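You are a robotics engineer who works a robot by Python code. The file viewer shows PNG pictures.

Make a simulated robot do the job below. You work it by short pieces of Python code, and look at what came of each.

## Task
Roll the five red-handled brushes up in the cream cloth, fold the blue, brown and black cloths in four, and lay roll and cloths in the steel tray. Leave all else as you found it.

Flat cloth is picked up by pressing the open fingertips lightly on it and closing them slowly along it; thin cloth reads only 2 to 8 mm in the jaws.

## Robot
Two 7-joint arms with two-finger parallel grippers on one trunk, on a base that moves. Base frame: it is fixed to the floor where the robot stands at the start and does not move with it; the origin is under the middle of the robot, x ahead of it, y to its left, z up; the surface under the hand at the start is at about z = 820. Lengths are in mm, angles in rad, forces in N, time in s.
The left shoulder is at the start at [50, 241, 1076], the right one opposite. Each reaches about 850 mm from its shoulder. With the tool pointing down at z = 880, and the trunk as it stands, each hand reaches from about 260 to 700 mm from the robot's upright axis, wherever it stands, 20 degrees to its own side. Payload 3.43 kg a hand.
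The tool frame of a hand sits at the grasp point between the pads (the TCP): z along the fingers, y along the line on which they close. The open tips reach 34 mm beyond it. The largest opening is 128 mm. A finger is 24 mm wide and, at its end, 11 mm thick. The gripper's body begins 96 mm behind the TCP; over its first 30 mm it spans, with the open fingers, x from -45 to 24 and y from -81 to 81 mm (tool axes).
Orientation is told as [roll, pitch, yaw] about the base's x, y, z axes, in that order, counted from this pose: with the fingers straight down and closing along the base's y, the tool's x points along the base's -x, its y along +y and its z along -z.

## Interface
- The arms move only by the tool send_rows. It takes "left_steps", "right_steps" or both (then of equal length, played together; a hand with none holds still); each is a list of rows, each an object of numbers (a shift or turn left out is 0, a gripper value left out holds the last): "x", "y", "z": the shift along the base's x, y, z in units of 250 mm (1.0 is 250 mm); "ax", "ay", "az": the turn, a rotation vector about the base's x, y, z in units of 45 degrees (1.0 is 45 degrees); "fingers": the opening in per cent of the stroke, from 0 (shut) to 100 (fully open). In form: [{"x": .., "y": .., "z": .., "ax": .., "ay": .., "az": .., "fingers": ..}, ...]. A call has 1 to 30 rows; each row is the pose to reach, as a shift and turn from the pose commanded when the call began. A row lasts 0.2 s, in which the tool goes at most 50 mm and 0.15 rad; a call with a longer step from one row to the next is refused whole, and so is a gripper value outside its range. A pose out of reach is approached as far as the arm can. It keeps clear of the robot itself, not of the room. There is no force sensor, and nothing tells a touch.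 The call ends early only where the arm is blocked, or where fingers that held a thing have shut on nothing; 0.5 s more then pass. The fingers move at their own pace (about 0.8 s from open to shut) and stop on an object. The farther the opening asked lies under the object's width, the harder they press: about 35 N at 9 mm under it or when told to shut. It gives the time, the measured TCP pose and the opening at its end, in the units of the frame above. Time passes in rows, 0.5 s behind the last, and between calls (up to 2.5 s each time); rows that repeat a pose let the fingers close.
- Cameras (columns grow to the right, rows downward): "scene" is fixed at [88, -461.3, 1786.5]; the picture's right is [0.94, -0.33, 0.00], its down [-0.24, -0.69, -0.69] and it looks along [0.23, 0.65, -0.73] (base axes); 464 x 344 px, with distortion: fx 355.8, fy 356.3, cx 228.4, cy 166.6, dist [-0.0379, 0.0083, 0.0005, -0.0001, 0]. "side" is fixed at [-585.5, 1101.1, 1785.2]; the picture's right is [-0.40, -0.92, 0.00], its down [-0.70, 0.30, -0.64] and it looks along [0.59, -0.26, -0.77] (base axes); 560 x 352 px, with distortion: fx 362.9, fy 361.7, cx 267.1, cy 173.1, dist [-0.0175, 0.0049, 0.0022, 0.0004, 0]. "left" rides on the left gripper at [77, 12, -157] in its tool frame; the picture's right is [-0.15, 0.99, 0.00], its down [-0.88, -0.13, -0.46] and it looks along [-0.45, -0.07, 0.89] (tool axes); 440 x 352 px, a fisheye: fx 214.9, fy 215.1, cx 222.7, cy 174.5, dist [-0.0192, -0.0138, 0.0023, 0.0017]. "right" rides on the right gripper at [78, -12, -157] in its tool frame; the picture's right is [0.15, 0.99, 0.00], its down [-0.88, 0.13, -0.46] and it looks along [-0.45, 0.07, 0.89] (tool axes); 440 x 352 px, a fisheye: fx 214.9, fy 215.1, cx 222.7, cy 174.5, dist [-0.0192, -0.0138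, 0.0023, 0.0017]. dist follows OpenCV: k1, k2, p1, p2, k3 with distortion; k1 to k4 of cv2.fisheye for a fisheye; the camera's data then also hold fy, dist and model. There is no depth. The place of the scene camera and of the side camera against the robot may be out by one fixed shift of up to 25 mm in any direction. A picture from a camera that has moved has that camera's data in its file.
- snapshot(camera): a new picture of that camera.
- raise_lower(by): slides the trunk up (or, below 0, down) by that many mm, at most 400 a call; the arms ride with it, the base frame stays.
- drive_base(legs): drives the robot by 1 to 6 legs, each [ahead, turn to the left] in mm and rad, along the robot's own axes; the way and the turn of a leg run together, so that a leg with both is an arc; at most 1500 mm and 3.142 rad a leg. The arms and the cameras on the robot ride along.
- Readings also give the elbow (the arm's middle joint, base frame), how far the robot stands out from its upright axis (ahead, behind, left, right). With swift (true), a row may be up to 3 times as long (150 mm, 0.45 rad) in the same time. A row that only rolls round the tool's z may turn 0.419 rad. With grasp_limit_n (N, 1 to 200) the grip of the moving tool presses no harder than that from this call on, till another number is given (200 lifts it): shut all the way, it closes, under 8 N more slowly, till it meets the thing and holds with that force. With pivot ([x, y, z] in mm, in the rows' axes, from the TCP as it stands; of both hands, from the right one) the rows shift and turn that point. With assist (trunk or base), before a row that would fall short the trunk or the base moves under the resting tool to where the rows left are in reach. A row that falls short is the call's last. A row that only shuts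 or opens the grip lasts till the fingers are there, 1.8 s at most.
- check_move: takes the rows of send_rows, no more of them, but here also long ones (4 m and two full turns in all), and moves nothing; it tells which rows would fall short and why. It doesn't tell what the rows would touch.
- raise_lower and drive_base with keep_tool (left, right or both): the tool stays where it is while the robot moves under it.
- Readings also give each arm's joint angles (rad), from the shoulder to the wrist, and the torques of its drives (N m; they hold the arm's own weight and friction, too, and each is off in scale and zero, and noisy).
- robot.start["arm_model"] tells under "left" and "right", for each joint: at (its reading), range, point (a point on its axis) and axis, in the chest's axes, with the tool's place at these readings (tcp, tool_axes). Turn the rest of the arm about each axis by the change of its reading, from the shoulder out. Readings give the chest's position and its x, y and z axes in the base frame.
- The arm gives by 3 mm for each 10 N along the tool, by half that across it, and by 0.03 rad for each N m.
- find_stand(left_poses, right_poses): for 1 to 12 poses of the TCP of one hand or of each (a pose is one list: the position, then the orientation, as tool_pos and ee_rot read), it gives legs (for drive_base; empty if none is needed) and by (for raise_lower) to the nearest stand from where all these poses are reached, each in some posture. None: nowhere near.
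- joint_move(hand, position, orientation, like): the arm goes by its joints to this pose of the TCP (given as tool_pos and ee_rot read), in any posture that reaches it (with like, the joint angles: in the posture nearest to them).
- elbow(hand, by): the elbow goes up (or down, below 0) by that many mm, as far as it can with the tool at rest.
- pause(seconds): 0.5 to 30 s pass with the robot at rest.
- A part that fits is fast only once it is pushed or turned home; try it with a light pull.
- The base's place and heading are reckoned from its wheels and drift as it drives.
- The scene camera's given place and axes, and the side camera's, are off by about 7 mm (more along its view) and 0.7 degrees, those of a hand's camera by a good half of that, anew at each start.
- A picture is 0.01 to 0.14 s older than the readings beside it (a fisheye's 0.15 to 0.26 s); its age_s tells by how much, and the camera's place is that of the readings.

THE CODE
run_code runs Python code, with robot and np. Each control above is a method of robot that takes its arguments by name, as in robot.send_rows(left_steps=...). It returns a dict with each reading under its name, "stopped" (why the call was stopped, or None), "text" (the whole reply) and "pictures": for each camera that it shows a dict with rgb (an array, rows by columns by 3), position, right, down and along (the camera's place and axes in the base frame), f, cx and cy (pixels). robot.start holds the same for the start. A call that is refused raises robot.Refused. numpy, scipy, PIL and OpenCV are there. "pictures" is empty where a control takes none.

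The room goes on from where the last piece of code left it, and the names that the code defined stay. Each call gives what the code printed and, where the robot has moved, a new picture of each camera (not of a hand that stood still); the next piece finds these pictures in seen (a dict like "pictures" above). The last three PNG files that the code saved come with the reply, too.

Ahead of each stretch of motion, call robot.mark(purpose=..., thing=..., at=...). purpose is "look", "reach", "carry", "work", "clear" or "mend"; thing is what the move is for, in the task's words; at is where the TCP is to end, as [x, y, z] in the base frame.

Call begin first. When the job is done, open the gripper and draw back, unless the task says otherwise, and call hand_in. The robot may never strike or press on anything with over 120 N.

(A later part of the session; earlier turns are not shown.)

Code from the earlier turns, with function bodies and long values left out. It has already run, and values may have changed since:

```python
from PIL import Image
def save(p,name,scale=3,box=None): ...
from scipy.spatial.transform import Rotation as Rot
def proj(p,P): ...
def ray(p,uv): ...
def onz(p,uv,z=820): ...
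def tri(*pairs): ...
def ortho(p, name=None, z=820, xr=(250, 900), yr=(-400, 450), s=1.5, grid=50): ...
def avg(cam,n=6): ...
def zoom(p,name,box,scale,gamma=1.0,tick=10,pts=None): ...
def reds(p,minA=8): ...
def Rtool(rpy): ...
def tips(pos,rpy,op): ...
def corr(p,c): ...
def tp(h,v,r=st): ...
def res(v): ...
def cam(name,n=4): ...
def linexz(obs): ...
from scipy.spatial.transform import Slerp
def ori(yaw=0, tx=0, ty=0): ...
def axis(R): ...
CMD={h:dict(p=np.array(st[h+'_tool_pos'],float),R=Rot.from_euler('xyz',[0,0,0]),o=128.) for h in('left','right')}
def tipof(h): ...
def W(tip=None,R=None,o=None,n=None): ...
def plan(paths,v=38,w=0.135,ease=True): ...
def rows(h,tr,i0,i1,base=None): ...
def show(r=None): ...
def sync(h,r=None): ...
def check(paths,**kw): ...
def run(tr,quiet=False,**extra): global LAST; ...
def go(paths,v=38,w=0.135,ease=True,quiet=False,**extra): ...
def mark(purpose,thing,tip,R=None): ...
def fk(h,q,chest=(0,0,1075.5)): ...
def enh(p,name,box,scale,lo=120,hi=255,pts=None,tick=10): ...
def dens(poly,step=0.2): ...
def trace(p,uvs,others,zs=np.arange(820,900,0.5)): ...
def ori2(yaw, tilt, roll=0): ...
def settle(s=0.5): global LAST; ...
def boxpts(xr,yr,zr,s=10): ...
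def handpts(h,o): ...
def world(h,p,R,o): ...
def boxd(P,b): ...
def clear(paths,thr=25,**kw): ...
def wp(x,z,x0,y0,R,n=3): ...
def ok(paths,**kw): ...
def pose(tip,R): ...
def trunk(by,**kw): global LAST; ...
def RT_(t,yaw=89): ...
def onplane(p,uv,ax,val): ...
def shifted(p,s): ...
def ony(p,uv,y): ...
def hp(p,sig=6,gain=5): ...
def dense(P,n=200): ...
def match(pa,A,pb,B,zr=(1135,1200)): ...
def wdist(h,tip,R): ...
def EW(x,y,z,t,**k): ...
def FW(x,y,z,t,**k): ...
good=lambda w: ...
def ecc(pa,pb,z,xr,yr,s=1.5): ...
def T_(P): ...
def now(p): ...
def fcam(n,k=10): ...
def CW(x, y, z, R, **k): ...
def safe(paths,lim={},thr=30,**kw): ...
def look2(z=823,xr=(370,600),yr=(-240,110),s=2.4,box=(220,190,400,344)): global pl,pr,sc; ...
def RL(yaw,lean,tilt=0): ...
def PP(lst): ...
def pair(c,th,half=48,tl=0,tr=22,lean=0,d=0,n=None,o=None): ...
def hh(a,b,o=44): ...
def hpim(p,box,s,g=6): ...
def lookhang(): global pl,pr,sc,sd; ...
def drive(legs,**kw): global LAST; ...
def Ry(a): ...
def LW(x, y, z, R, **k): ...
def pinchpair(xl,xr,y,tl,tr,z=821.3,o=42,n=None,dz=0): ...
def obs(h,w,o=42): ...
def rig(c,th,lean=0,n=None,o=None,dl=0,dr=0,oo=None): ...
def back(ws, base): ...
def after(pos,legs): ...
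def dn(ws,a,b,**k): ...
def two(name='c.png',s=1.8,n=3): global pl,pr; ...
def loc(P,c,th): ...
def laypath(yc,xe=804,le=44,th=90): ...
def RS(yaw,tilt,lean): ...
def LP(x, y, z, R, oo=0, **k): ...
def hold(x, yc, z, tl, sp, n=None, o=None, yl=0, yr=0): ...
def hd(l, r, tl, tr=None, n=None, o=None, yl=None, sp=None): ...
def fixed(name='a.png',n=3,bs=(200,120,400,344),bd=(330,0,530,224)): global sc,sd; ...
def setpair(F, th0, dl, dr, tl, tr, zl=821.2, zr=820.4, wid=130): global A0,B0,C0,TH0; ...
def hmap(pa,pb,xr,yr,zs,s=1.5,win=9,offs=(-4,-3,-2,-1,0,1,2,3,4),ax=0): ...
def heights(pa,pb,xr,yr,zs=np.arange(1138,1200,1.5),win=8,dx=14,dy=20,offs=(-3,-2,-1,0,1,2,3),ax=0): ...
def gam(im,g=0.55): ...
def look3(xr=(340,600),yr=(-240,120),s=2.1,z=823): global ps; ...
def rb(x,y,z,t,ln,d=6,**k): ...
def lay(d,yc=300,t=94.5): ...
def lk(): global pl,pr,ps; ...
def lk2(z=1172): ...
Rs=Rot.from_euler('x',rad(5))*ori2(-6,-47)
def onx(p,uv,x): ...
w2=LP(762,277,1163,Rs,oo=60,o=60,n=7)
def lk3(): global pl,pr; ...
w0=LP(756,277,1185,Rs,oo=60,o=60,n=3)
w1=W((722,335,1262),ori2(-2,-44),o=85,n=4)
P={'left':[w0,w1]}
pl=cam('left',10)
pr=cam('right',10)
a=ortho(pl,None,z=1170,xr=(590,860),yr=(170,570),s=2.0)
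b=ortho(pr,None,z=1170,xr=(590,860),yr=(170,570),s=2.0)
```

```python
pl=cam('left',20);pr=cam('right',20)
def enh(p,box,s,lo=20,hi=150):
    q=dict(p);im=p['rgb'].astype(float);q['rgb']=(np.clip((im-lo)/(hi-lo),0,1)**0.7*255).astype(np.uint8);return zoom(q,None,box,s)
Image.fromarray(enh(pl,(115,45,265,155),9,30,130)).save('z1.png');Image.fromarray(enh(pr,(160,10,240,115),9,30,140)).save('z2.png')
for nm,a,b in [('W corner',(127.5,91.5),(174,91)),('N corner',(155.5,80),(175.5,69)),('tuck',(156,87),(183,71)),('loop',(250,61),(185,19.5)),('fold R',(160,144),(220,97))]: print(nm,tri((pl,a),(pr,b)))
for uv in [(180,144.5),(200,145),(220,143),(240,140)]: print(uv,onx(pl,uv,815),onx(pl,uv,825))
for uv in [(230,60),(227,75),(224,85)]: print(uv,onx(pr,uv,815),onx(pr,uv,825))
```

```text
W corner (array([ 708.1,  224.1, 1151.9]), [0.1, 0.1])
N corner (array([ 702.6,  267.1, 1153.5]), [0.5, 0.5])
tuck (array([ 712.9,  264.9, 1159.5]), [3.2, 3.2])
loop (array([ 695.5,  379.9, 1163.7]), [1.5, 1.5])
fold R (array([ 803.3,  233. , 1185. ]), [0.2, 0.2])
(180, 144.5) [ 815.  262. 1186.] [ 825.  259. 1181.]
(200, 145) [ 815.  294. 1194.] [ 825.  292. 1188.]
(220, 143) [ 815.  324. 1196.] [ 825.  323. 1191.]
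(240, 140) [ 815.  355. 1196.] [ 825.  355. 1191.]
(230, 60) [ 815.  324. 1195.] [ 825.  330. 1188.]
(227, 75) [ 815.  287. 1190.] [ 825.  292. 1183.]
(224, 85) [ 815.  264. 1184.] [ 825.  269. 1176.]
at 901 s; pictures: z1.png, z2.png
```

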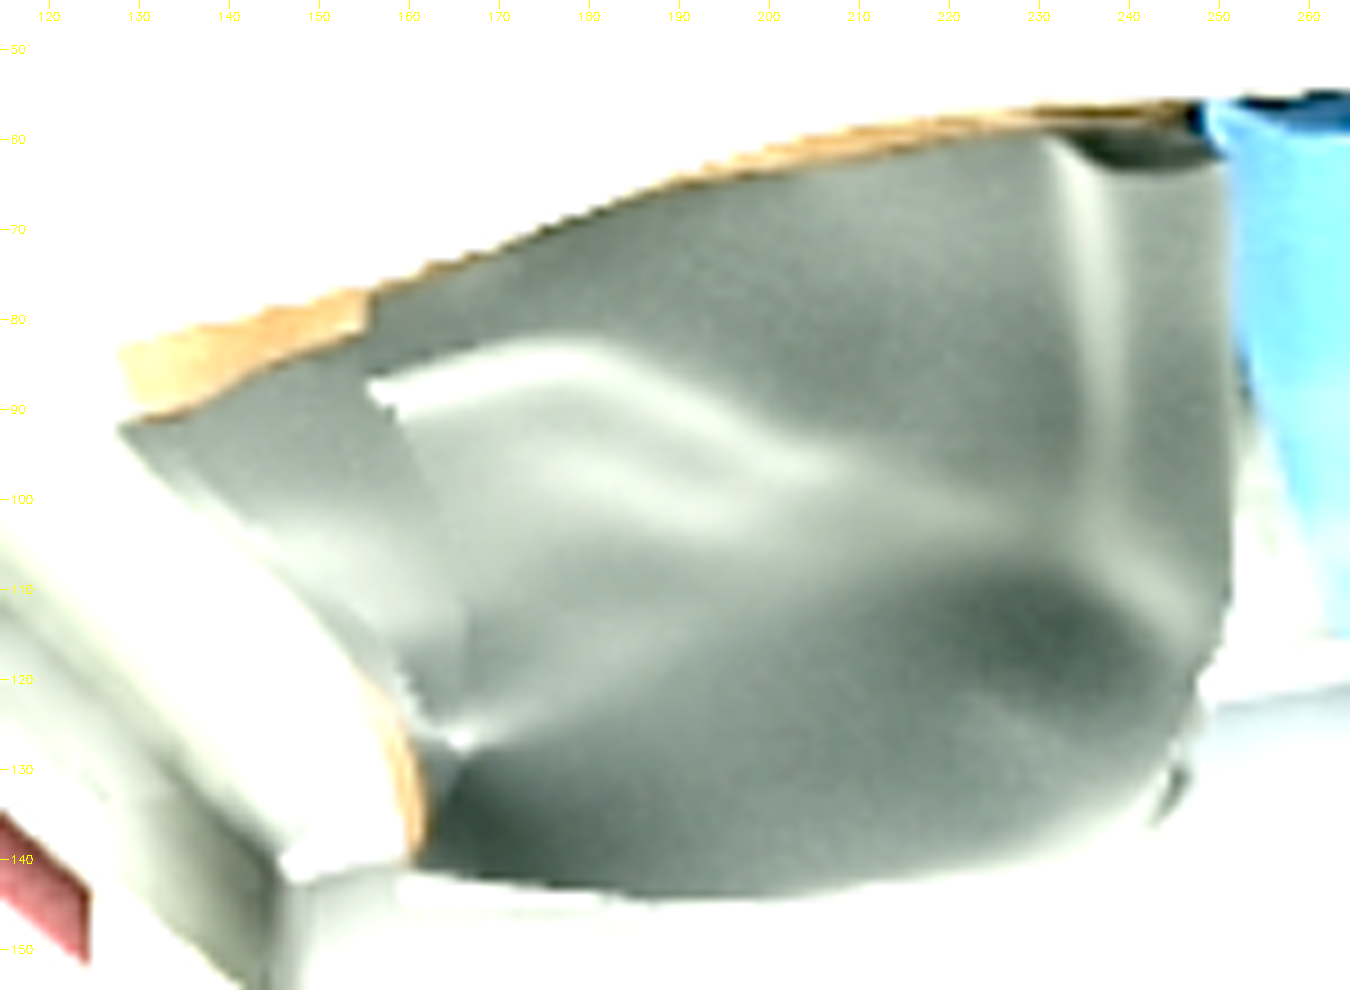

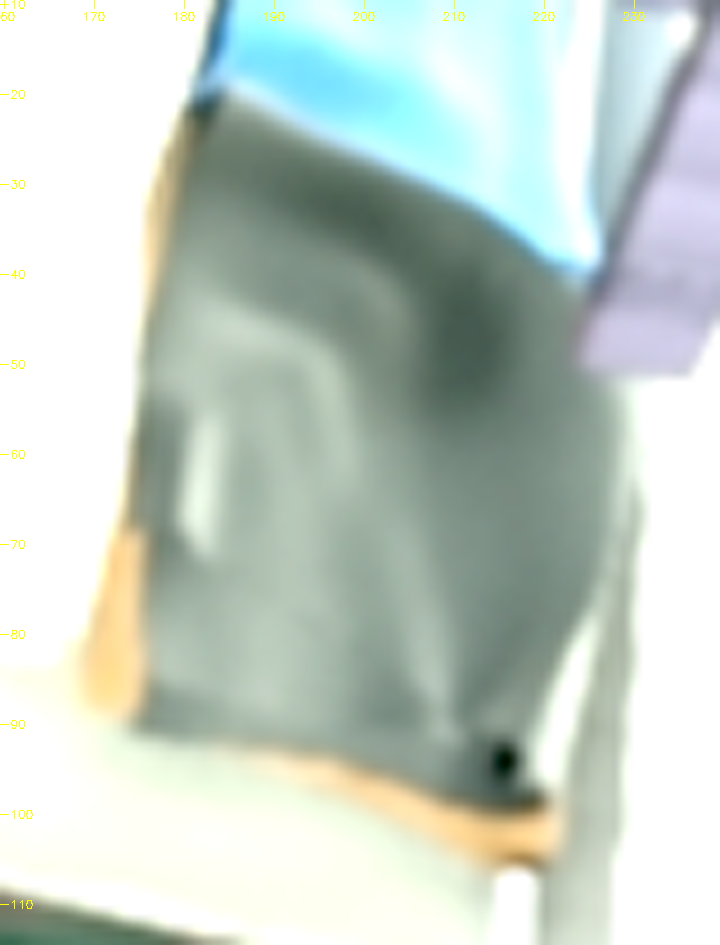

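```python
hv=rb(772,298,1240,86,36,o=36)
r1=rb(705,215,1296,85,44)[1]
Rm=Slerp([0,1],Rot.concatenate([CMD['left']['R'],hv[0]['R']]))(0.65)
L=[(W((745,352,1262),Rm,o=45),W(r1['tip'],r1['R'],o=45)),hv]
P=PP(L);safe(P,thr=45,v=34)
mark('mend','black cloth',hv[0]['tip'],hv[0]['R'])
go(P,v=34)
pl=cam('left',16);pr=cam('right',16);ps=fcam('scene',12)
Image.fromarray(np.hstack([enh(pl,(175,20,345,190),4.5,20,150),enh(pr,(95,55,265,225),4.5,20,150)])).save('z1.png')
zoom(ps,'a.png',(300,40,400,120),10,gamma=0.6)
a=ortho(pl,None,z=1180,xr=(660,860),yr=(190,410),s=3.4);b=ortho(pr,None,z=1180,xr=(660,860),yr=(190,410),s=3.4)
Image.fromarray(gam(np.hstack([a,b]),0.6)).save('o1.png')
```

```text
clearance {'hands': (27.1, 12), 'left-wall': (44.7, 12)} of 13
13 rows: every row is in reach
left tip [ 774.1  344.9 1240.7] err [-0.5 -0.1  0. ] [ 0.2  0.1 -0.2] open 37.3 elb [347.0, 469.0, 1353.0] q [ 2.05  0.6  -1.69  1.06 -1.24  1.25 -1.42] tau [16.3 -2.7  5.8 -2.   0.2 -0.7  0. ]
right tip [ 765.6  263.9 1244.8] err [-0.4  0.7  0.2] [-0.2  0.1 -0. ] open 37.3 elb [505.0, -118.0, 1347.0] q [ 1.95 -0.05 -1.46  0.94 -1.72  1.19 -0.41] tau [16.4  2.9  5.  -1.3 -0.4 -0.7  0. ]
t 904.2 chest [137.2, 22.8, 1231.8] stopped None
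at 904 s; pictures: scene, right, left, side, z1.png, a.png, o1.png
```

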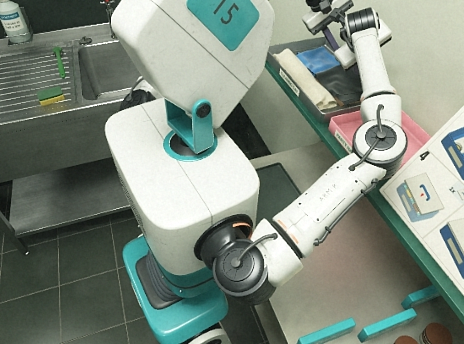

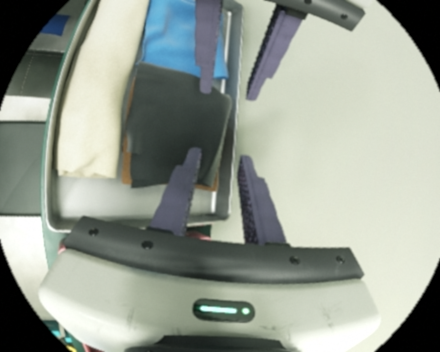

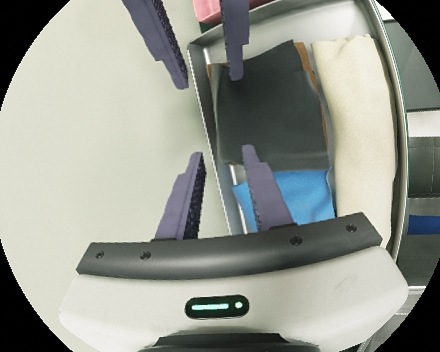

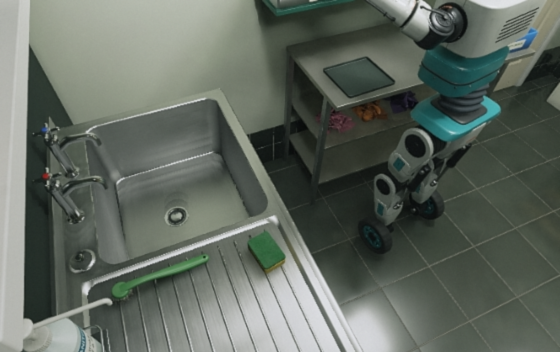

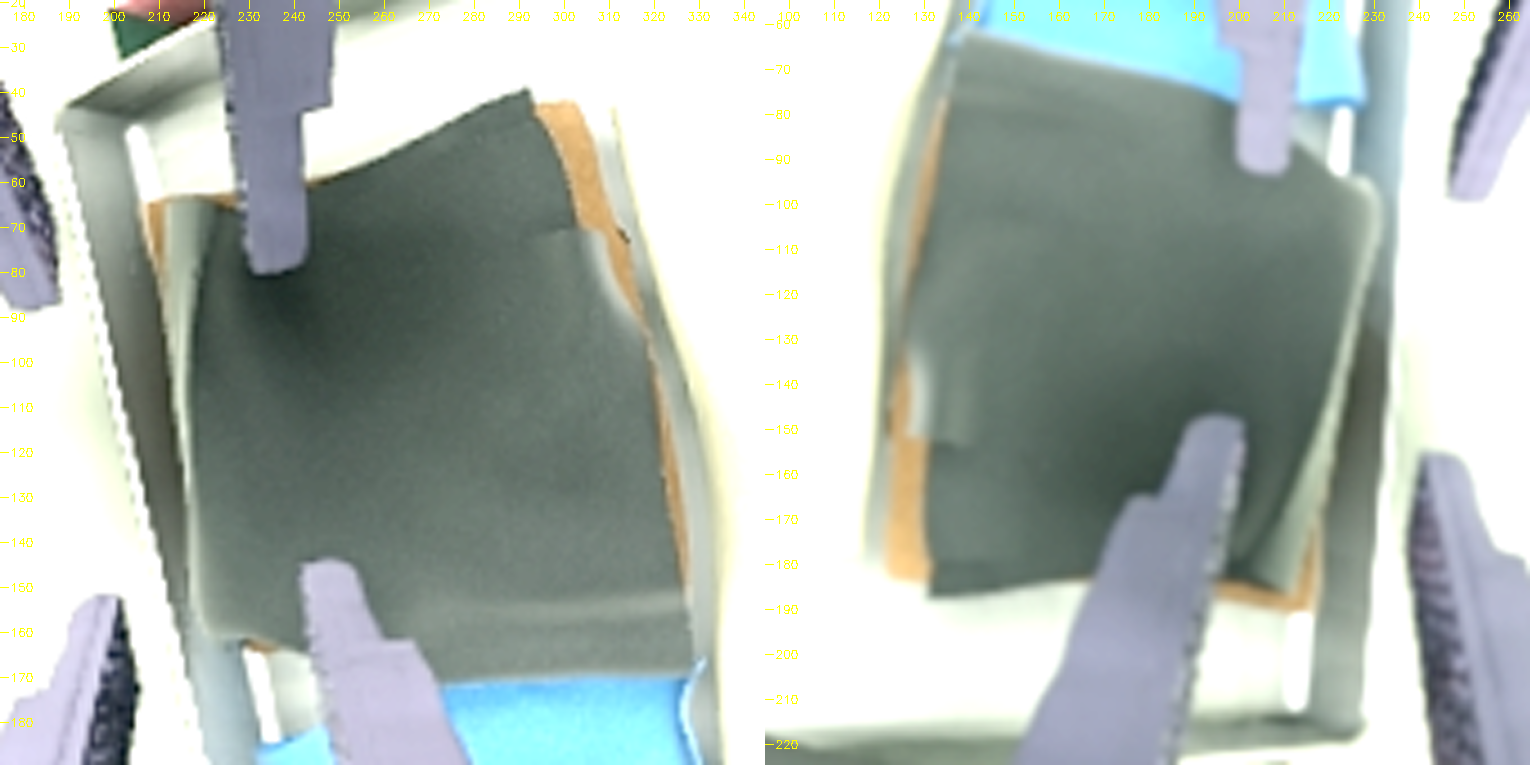

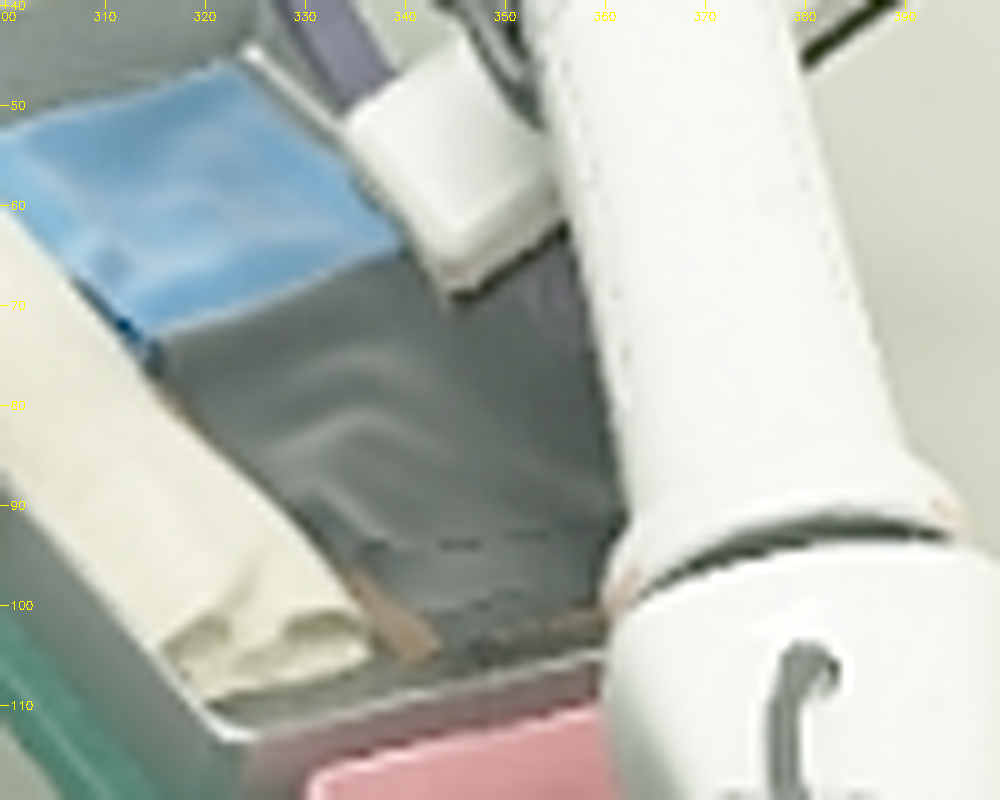

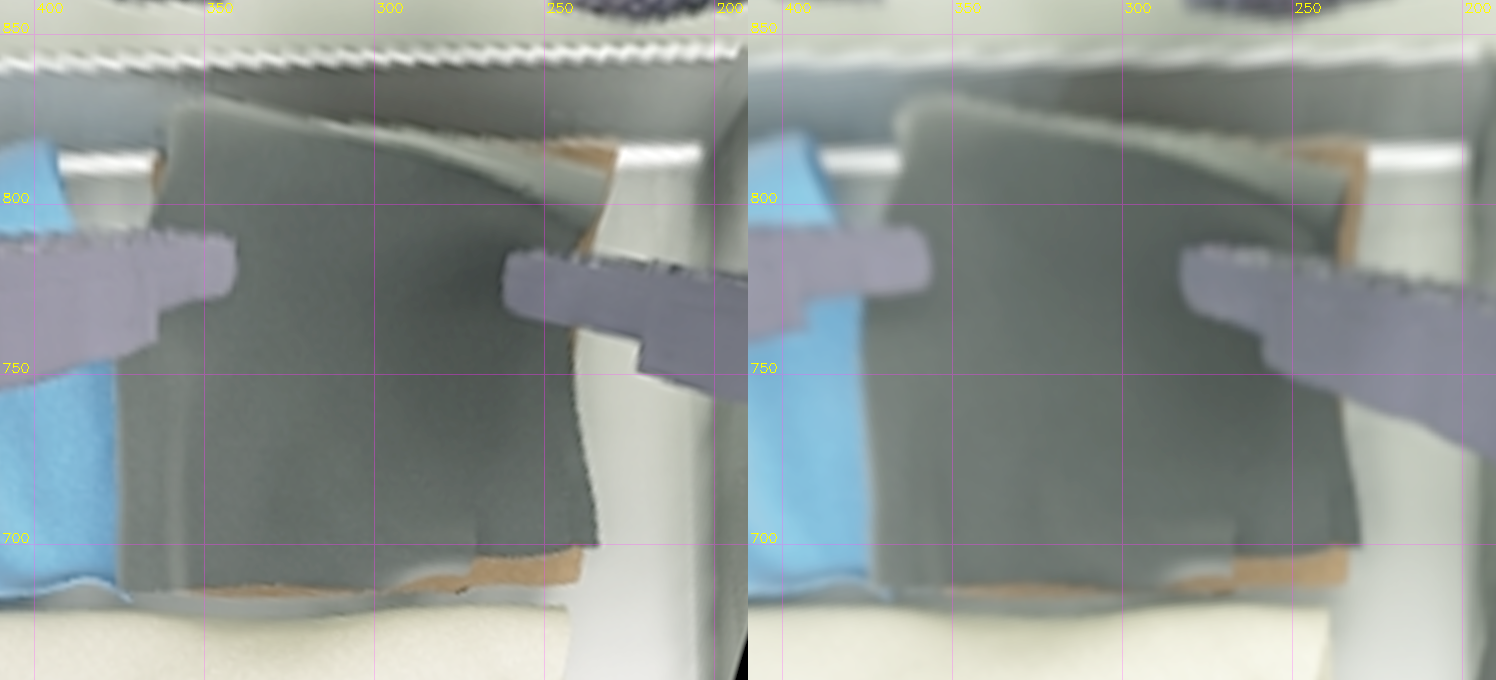

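```python
for nm,a,b in [('outer corner',(292,39.3),(131.2,187.5)),('N corner',(307,71),(126,151.5)),('tube end',(328,169),(138.5,62)),('fold R top',(222,64),(199,184)),('fold R back',(211.5,63.5),(210,186)),('fold L',(221,161),(228,93.5)),('brown FR',(303,42.5),(122.5,182.5)),('brown BR',(207.5,64.5),(216.5,190)),('rim BR',(187,46),(228,217))]: print(nm,tri((pl,a),(pr,b)))
Image.fromarray(enh(pl,(200,30,335,180),7,35,95)).save('z1.png');Image.fromarray(enh(pr,(112,55,240,200),7,35,95)).save('z2.png')
Image.fromarray(enh(ps,(310,60,370,112),16,35,120)).save('a.png')
```

```text
outer corner (array([ 704.7,  227.6, 1160.8]), [0.4, 0.4])
N corner (array([ 696.3,  268.7, 1160.4]), [0.8, 0.8])
tube end (array([ 689.9,  378.3, 1167.4]), [0.3, 0.3])
fold R top (array([ 790.7,  236.5, 1180.1]), [1.8, 1.8])
fold R back (array([ 796.2,  235.7, 1195.1]), [0.9, 0.9])
fold L (array([ 797.8,  351.9, 1213.2]), [1.1, 1.1])
brown FR (array([ 694.9,  232.5, 1153.7]), [0.7, 0.7])
brown BR (array([ 814.7,  229.6, 1182.6]), [1.0, 1.0])
rim BR (array([ 838. ,  191.3, 1186.6]), [0.2, 0.2])
at 904 s; pictures: z1.png, z2.png, a.png
```

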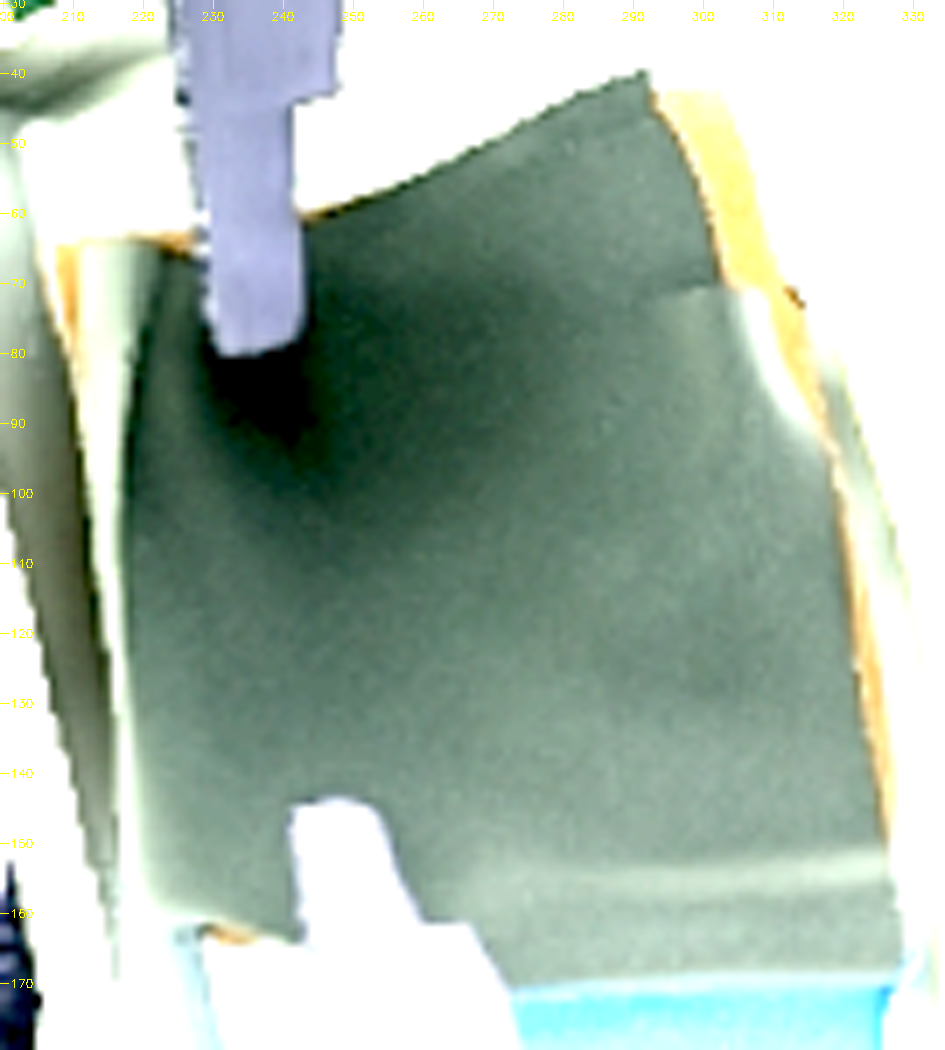

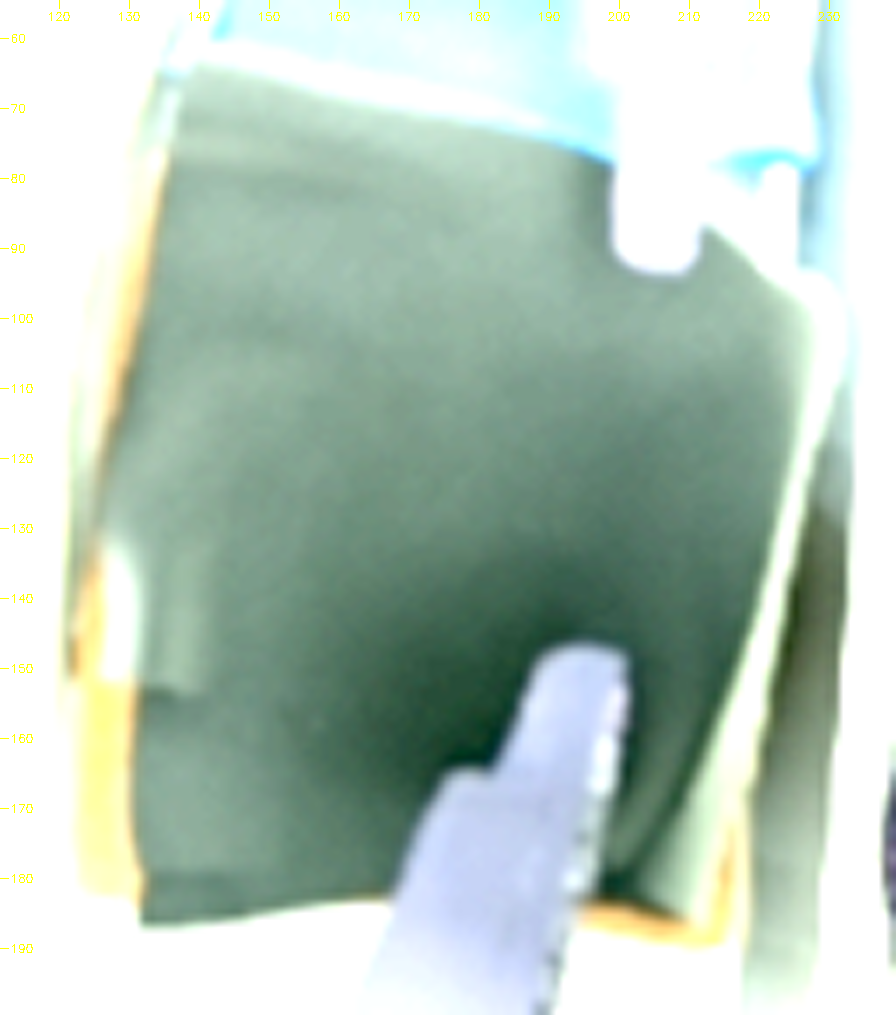

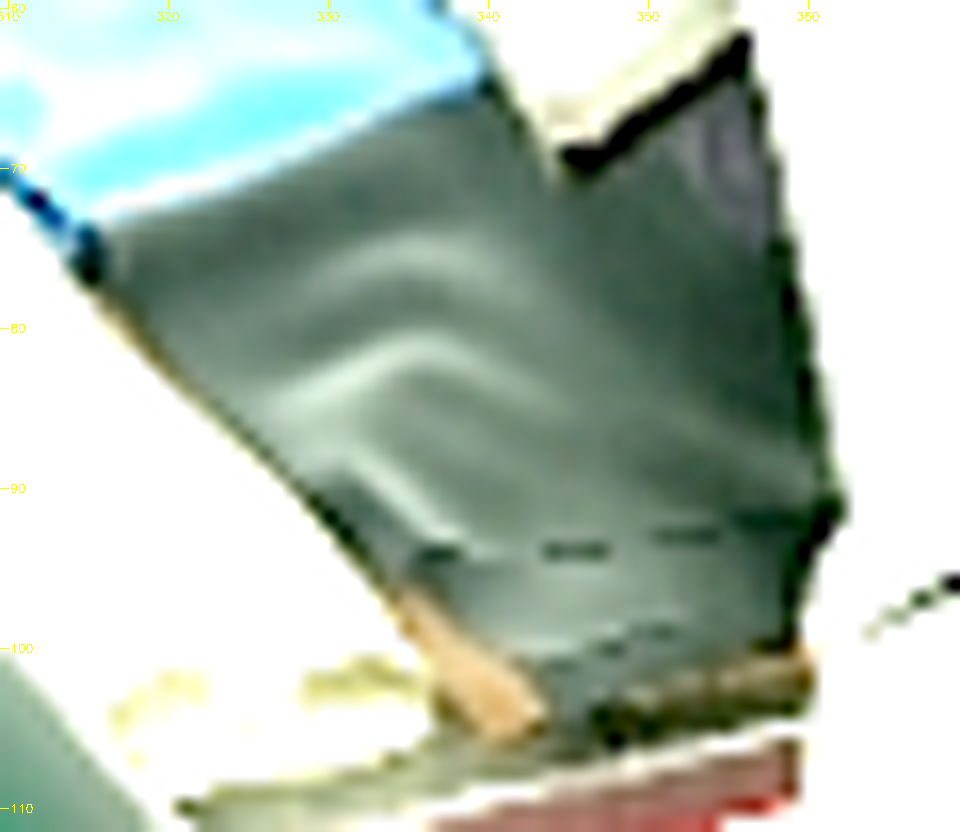

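```python
def rc(x,y,z,t,ln,ol=0,orr=0,n=None,dz=-2.5):
    a,b=rb(x,y,z,t,ln,n=n);a['o']=ol;b['o']=orr;b['tip']=b['tip']+[0,0,dz];return a,b
L=[rc(795,297,1205,88,33,38,33,n=2),rc(806.5,297,1180,88,33,38,33,n=4)]
print([np.round(w['tip']) for w in L[-1]])
P=PP(L);safe(P,thr=30,v=28,lim={'brown':2,'wall':7,'tb':7})
mark('mend','black cloth',L[-1][0]['tip'],L[-1][0]['R'])
go(P,v=28)
def lk4():
    global pl,pr,ps
    pl=cam('left',10);pr=cam('right',10);ps=fcam('scene',8)
    Image.fromarray(np.hstack([enh(pl,(175,5,375,205),3.9,15,170),enh(pr,(70,35,270,235),3.9,15,170)])).save('z1.png')
    zoom(ps,'a.png',(300,40,400,120),9,gamma=0.6)
lk4()
```

```text
[array([ 808.,  344., 1181.]), array([ 802.,  262., 1182.])]
clearance {'hands': (26.9, 0), 'left-shelf': (17.5, 5), 'left-wall': (10.6, 5), 'left-tb': (13.7, 5), 'left-floor': (17.5, 5), 'left-brown': (6.5, 5), 'right-shelf': (17.7, 5), 'right-pink': (27.5, 5), 'right-wall': (17.1, 5), 'right-tb': (14.7, 5), 'right-floor': (17.7, 5), 'right-brown': (6.7, 5)} of 6
6 rows: every row is in reach
left tip [ 807.4  343.8 1180.5] err [-0.3 -0.3 -0.3] [ 0.1 -0.1  0.2] open 37.3 elb [376.0, 447.0, 1334.0] q [ 1.96  0.51 -1.75  0.92 -1.22  1.19 -1.44] tau [17.7 -1.7  5.5 -2.1  0.2 -0.7  0. ]
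right tip [ 802.1  261.7 1183.2] err [-0.  -0.3  0.8] [-0.2 -0.2  0.2] open 33.4 elb [515.0, -111.0, 1310.0] q [ 1.82 -0.07 -1.47  0.8  -1.7   1.11 -0.57] tau [17.3  1.6  5.  -0.6 -0.2 -0.7  0.1]
t 905.9 chest [137.3, 22.6, 1230.9] stopped None
at 906 s; pictures: scene, right, left, side, z1.png, a.png
```

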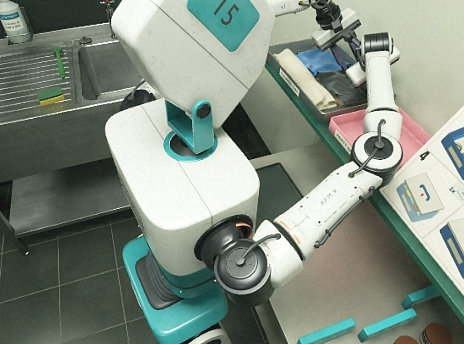

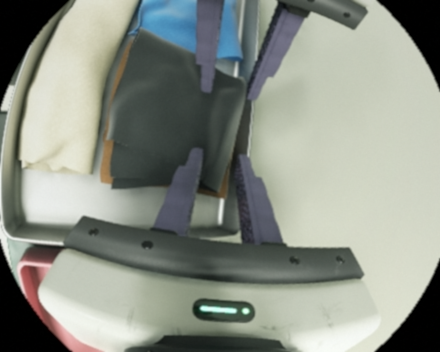

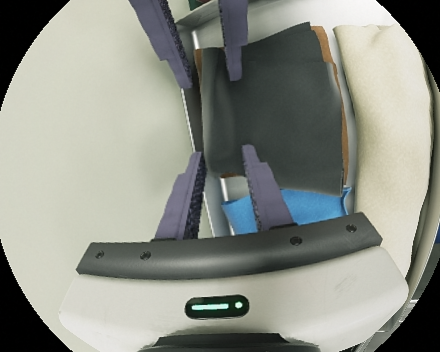

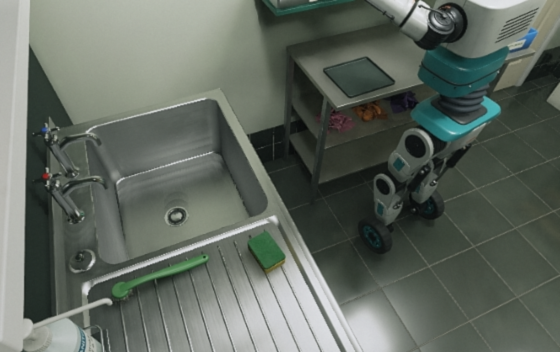

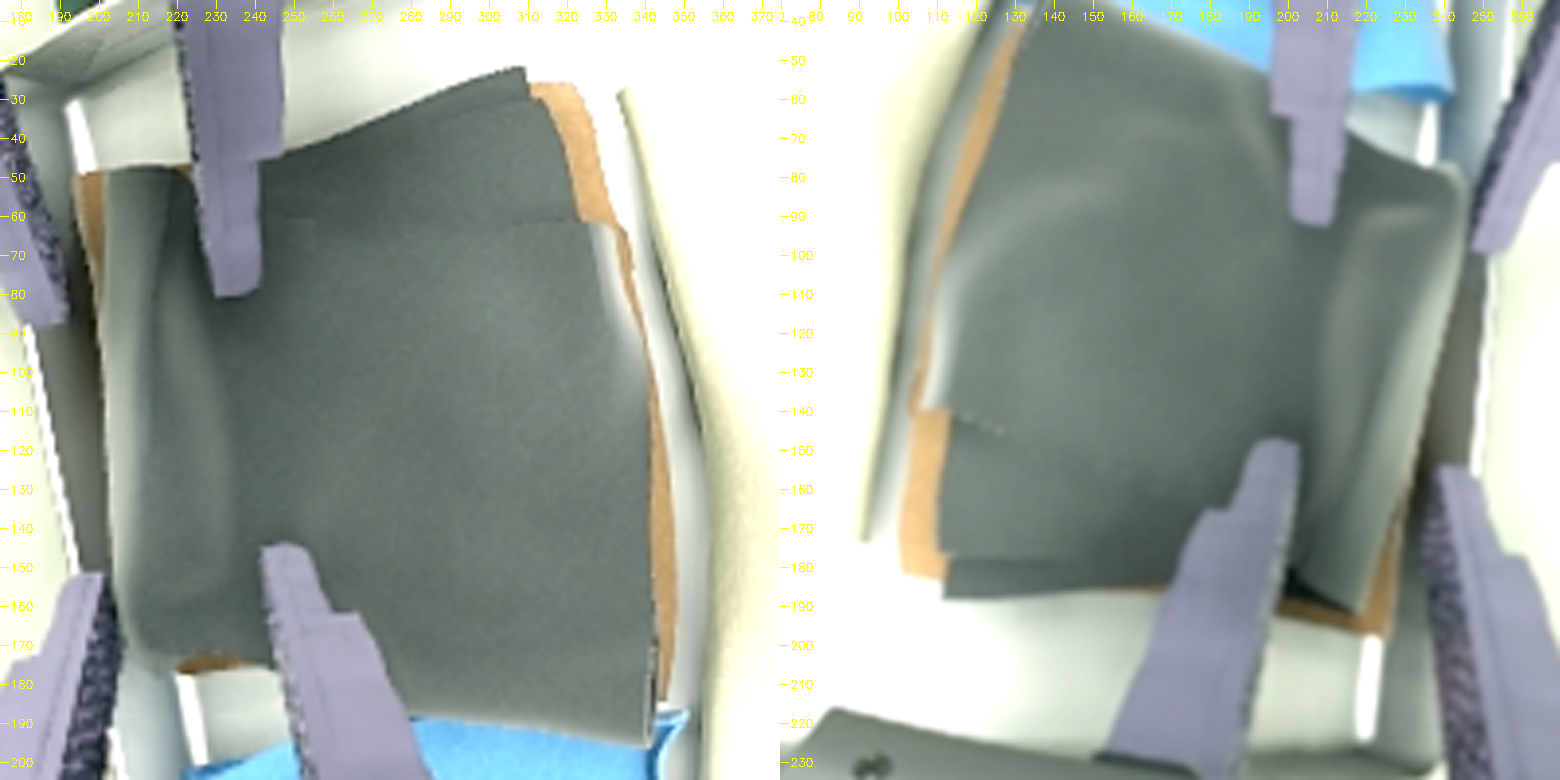

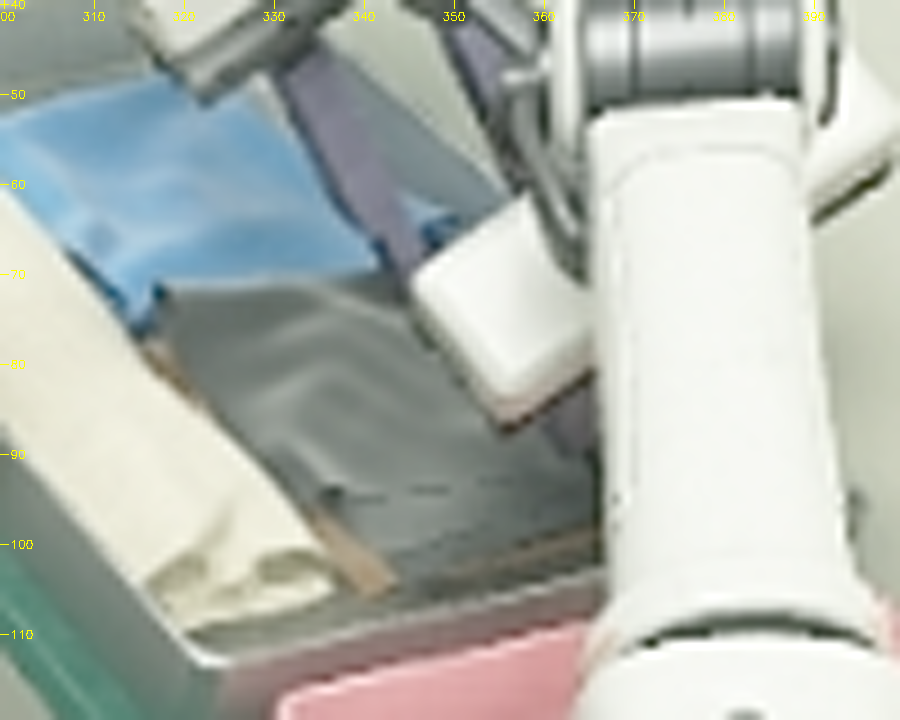

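```python
L=[rc(807.5,297,1178.5,88,33,0,0,n=3)]
P=PP(L);safe(P,thr=30,ease=False,lim={'brown':2,'wall':7,'tb':7})
mark('mend','black cloth',L[-1][0]['tip'],L[-1][0]['R'])
go(P,ease=False)
lk4()
```

```text
clearance {'hands': (26.9, 0), 'left-shelf': (20.5, 0), 'left-wall': (15.5, 0), 'left-tb': (12.6, 0), 'left-floor': (20.5, 0), 'left-brown': (9.5, 0), 'right-shelf': (20.2, 0), 'right-pink': (26.0, 2), 'right-wall': (21.4, 0), 'right-tb': (16.1, 0), 'right-floor': (20.2, 0), 'right-brown': (9.2, 0)} of 3
3 rows: every row is in reach
left tip [ 808.3  343.4 1179.7] err [-0.4 -0.7  0.4] [ 0.1 -0.1  0.2] open 2.0 elb [376.0, 446.0, 1333.0] q [ 1.96  0.5  -1.75  0.92 -1.22  1.18 -1.44] tau [18.2 -1.3  5.4 -1.9  0.1 -0.6  0.1]
right tip [ 803.2  262.4 1181.2] err [0.2 0.4 0.3] [-0.2 -0.1  0.2] open 4.3 elb [515.0, -109.0, 1309.0] q [ 1.82 -0.08 -1.47  0.8  -1.7   1.1  -0.58] tau [17.4  1.7  4.9 -0.7 -0.1 -0.6  0. ]
t 916.4 chest [137.3, 22.6, 1230.9] stopped None
at 916 s; pictures: scene, right, left, side, z1.png, a.png
```

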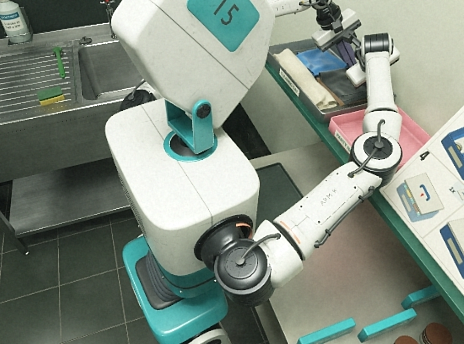

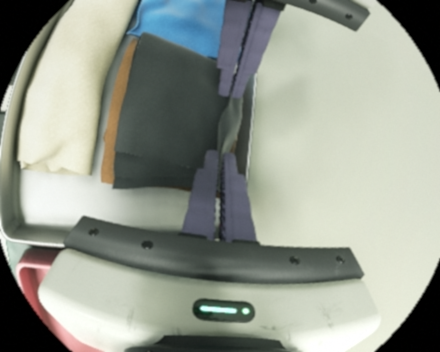

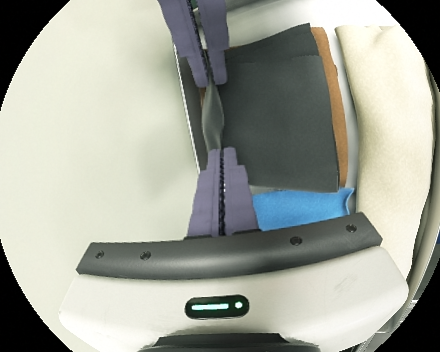

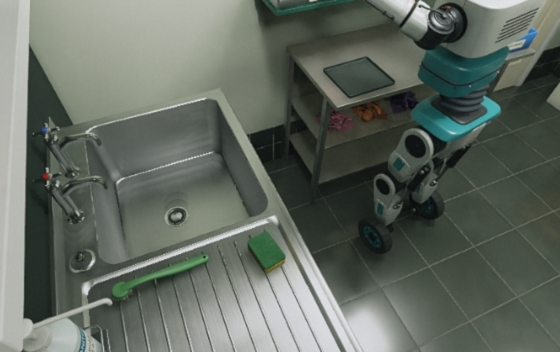

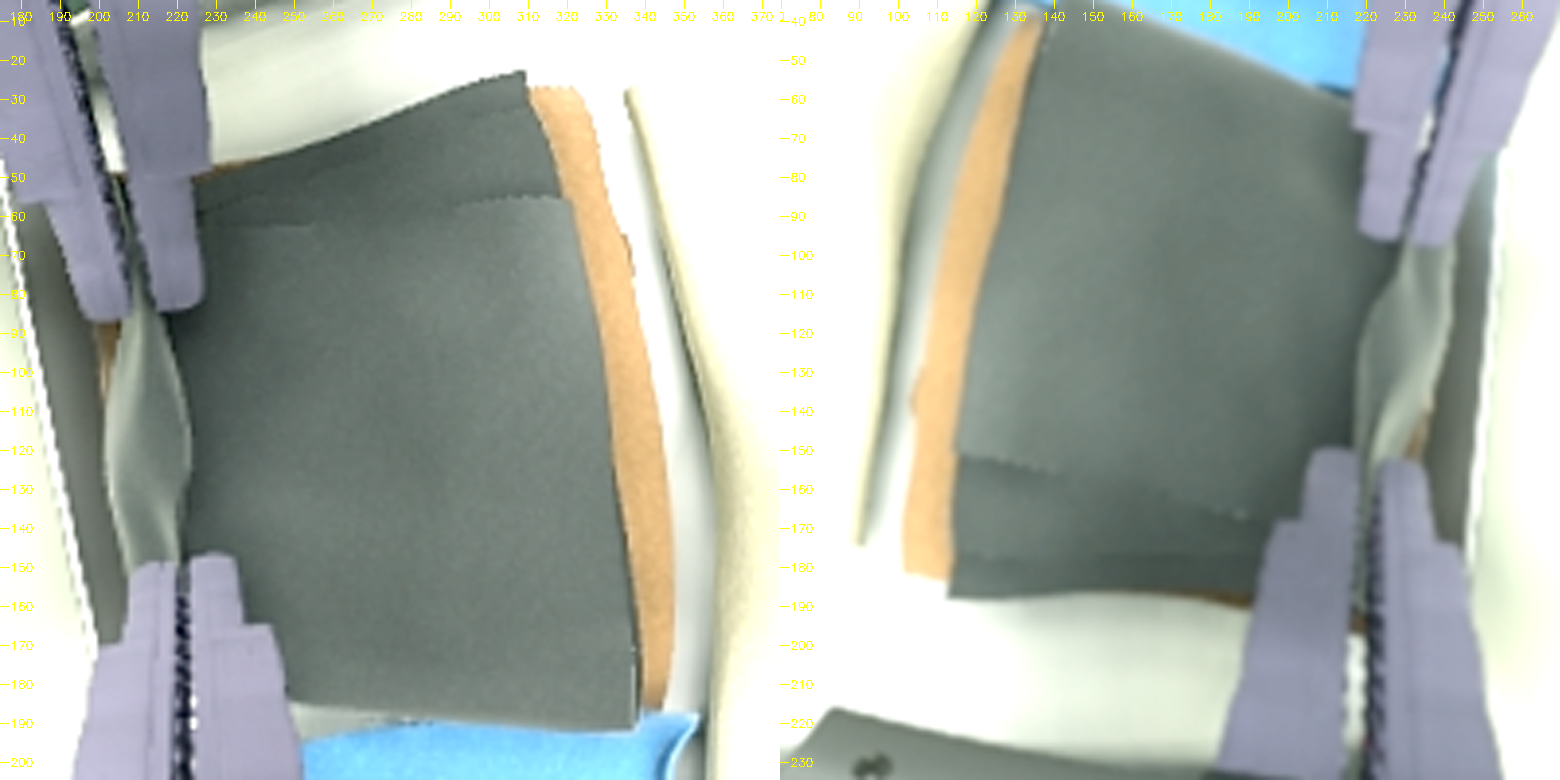

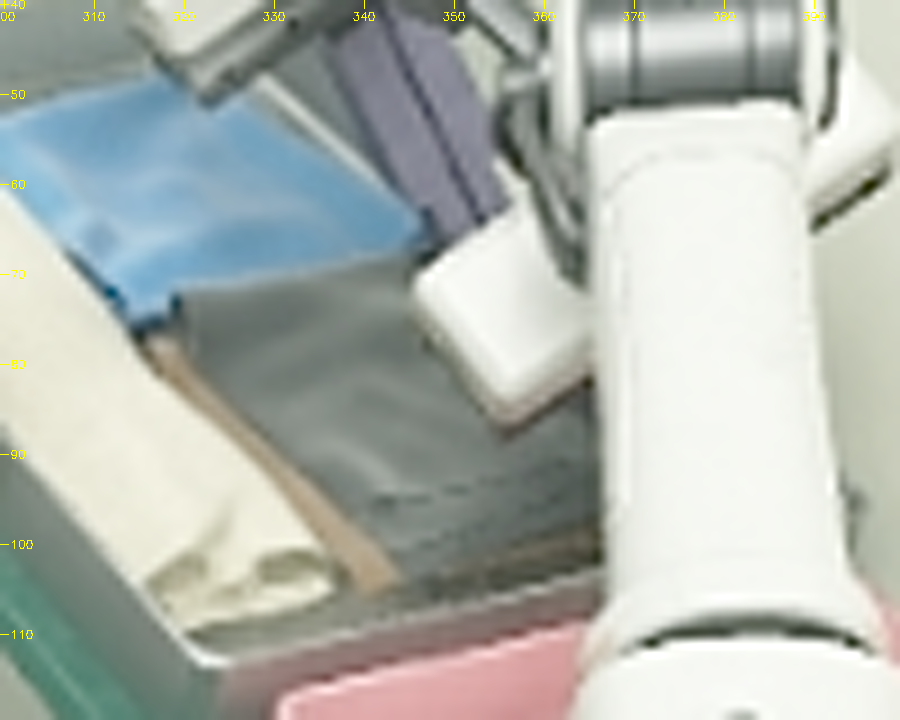

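```python
L=[rc(790,296,1204,88,35,n=2),rc(762,294,1232,89,39,n=2),rc(730,292,1255,90,45,n=2),rc(706,290,1272,90,50,n=3)]
P=PP(L);safe(P,thr=30,v=28,lim={'brown':2,'wall':7,'tb':7})
mark('mend','black cloth',L[-1][0]['tip'],L[-1][0]['R'])
go(P,v=28)
lk4()
```

```text
clearance {'hands': (26.9, 0), 'left-tb': (28.6, 0), 'left-brown': (26.2, 0), 'right-brown': (25.0, 0)} of 9
9 rows: every row is in reach
left tip [ 704.7  336.8 1272.4] err [-0.5 -0.3 -0.2] [0.1 0.1 0. ] open 2.0 elb [256.0, 533.0, 1349.0] q [ 2.22  0.94 -1.76  1.7  -1.46  1.03 -1.02] tau [13.4 -3.7  6.7 -2.7 -0.2 -0.7  0.1]
right tip [ 701.7  255.  1273.7] err [0.3 0.  0.5] [0.  0.2 0.1] open 4.2 elb [505.0, -169.0, 1372.0] q [ 2.04  0.11 -1.51  1.46 -1.94  1.18 -0.12] tau [14.8  2.   6.5 -2.6 -0.6 -0.3 -0. ]
t 918.8 chest [137.5, 22.6, 1232.3] stopped None
at 920 s; pictures: scene, right, left, side, z1.png, a.png
```

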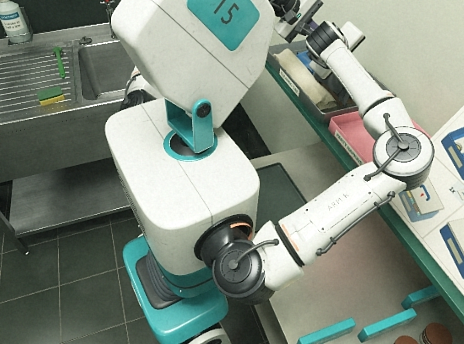

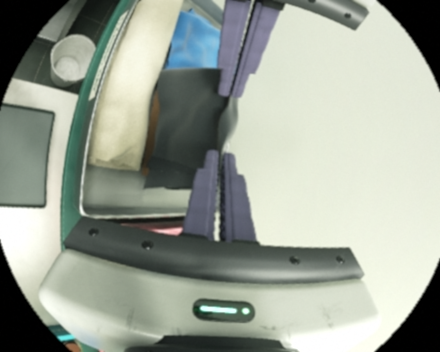

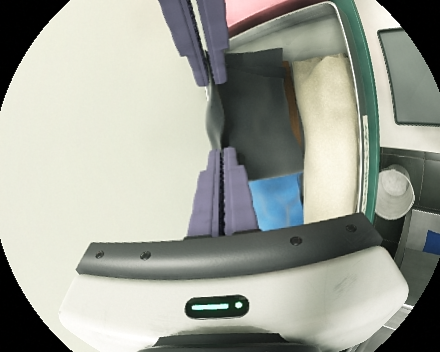

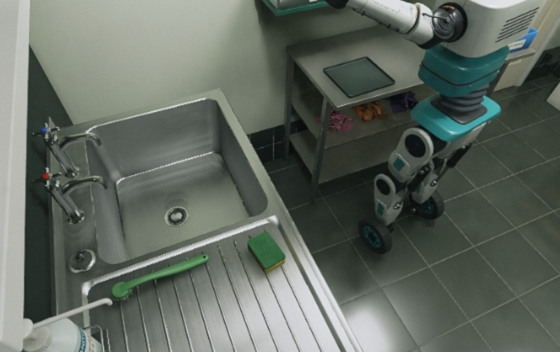

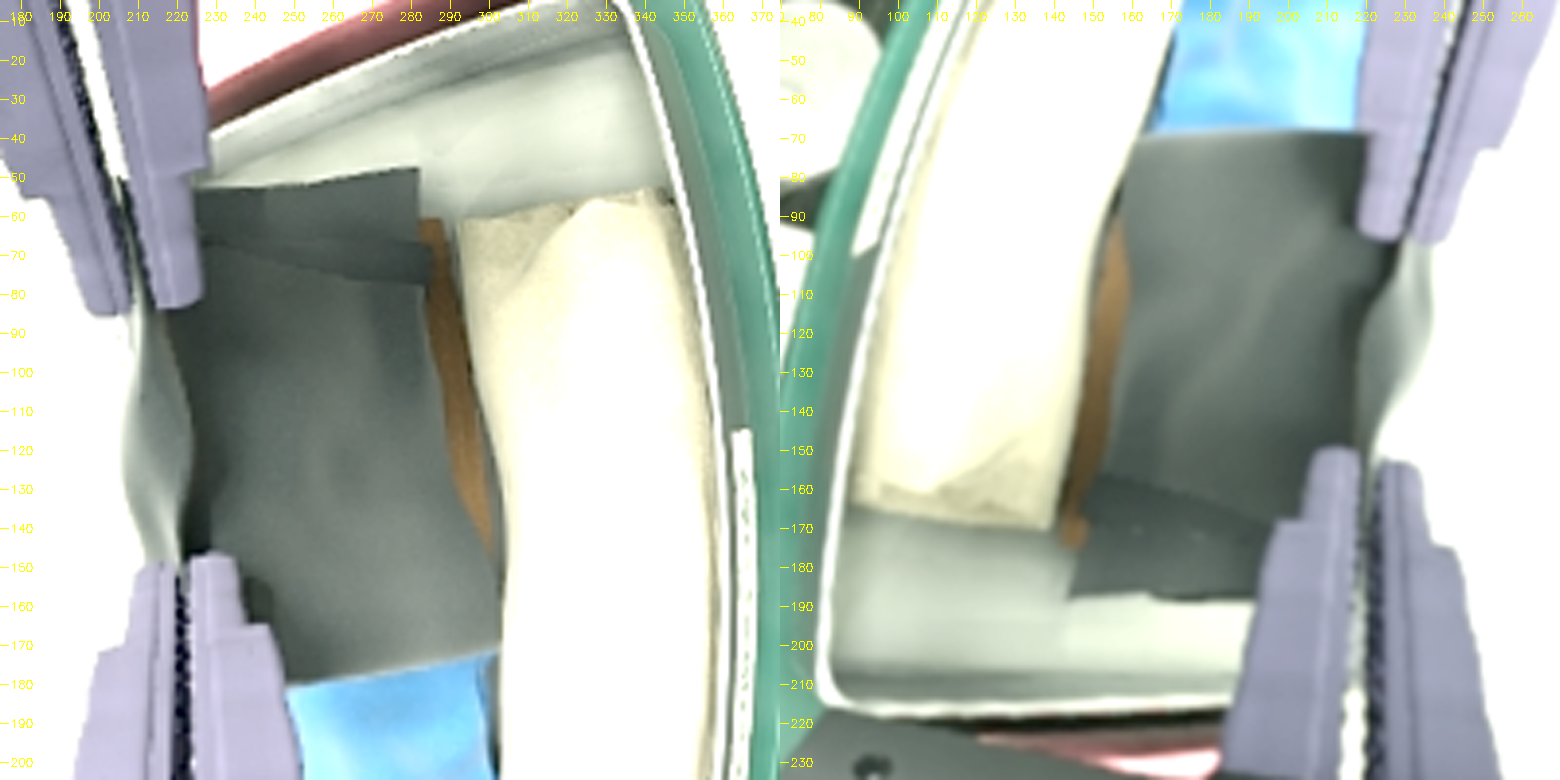

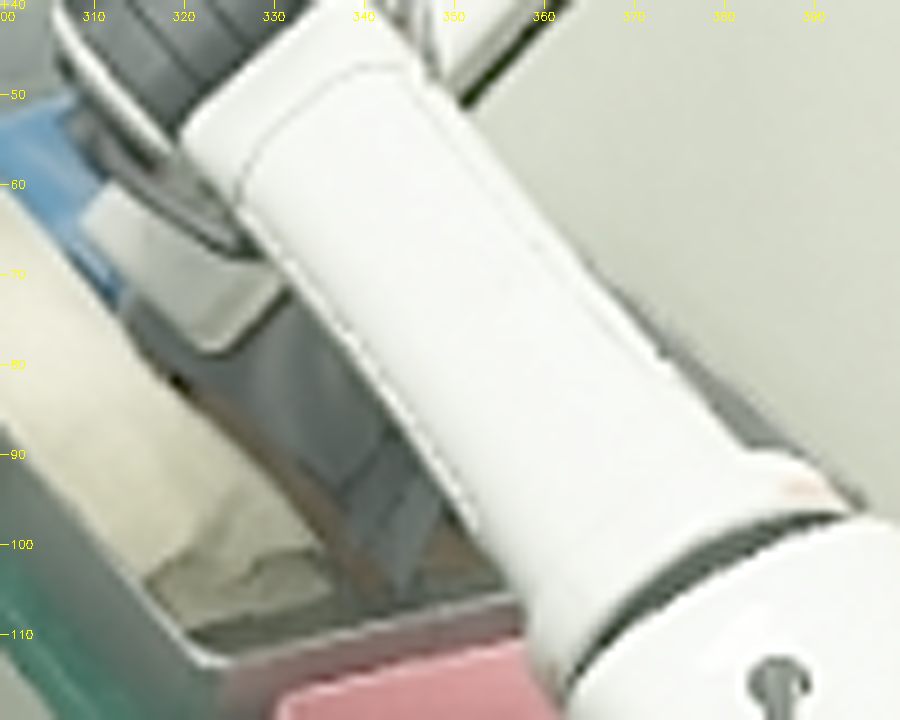

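```python
pl=cam('left',16);pr=cam('right',16)
Image.fromarray(enh(pl,(215,38,315,190),7,25,100)).save('z1.png');Image.fromarray(enh(pr,(130,58,230,200),7,25,100)).save('z2.png')
for nm,a,b in [('outer corner',(282,47.5),(143.5,188)),('second',(284.5,67),(148.5,167)),('N corner',(283,78),(151.5,156.5)),('tube end',(303,169),(160,71))]: print(nm,tri((pl,a),(pr,b)))
```

```text
outer corner (array([ 694.2,  214.1, 1160.3]), [1.0, 1.0])
second (array([ 692.4,  242.3, 1167. ]), [1.6, 1.6])
N corner (array([ 695.8,  256.3, 1167.4]), [0.5, 0.5])
tube end (array([ 677.6,  370.8, 1171.3]), [0.6, 0.6])
at 920 s; pictures: z1.png, z2.png
```

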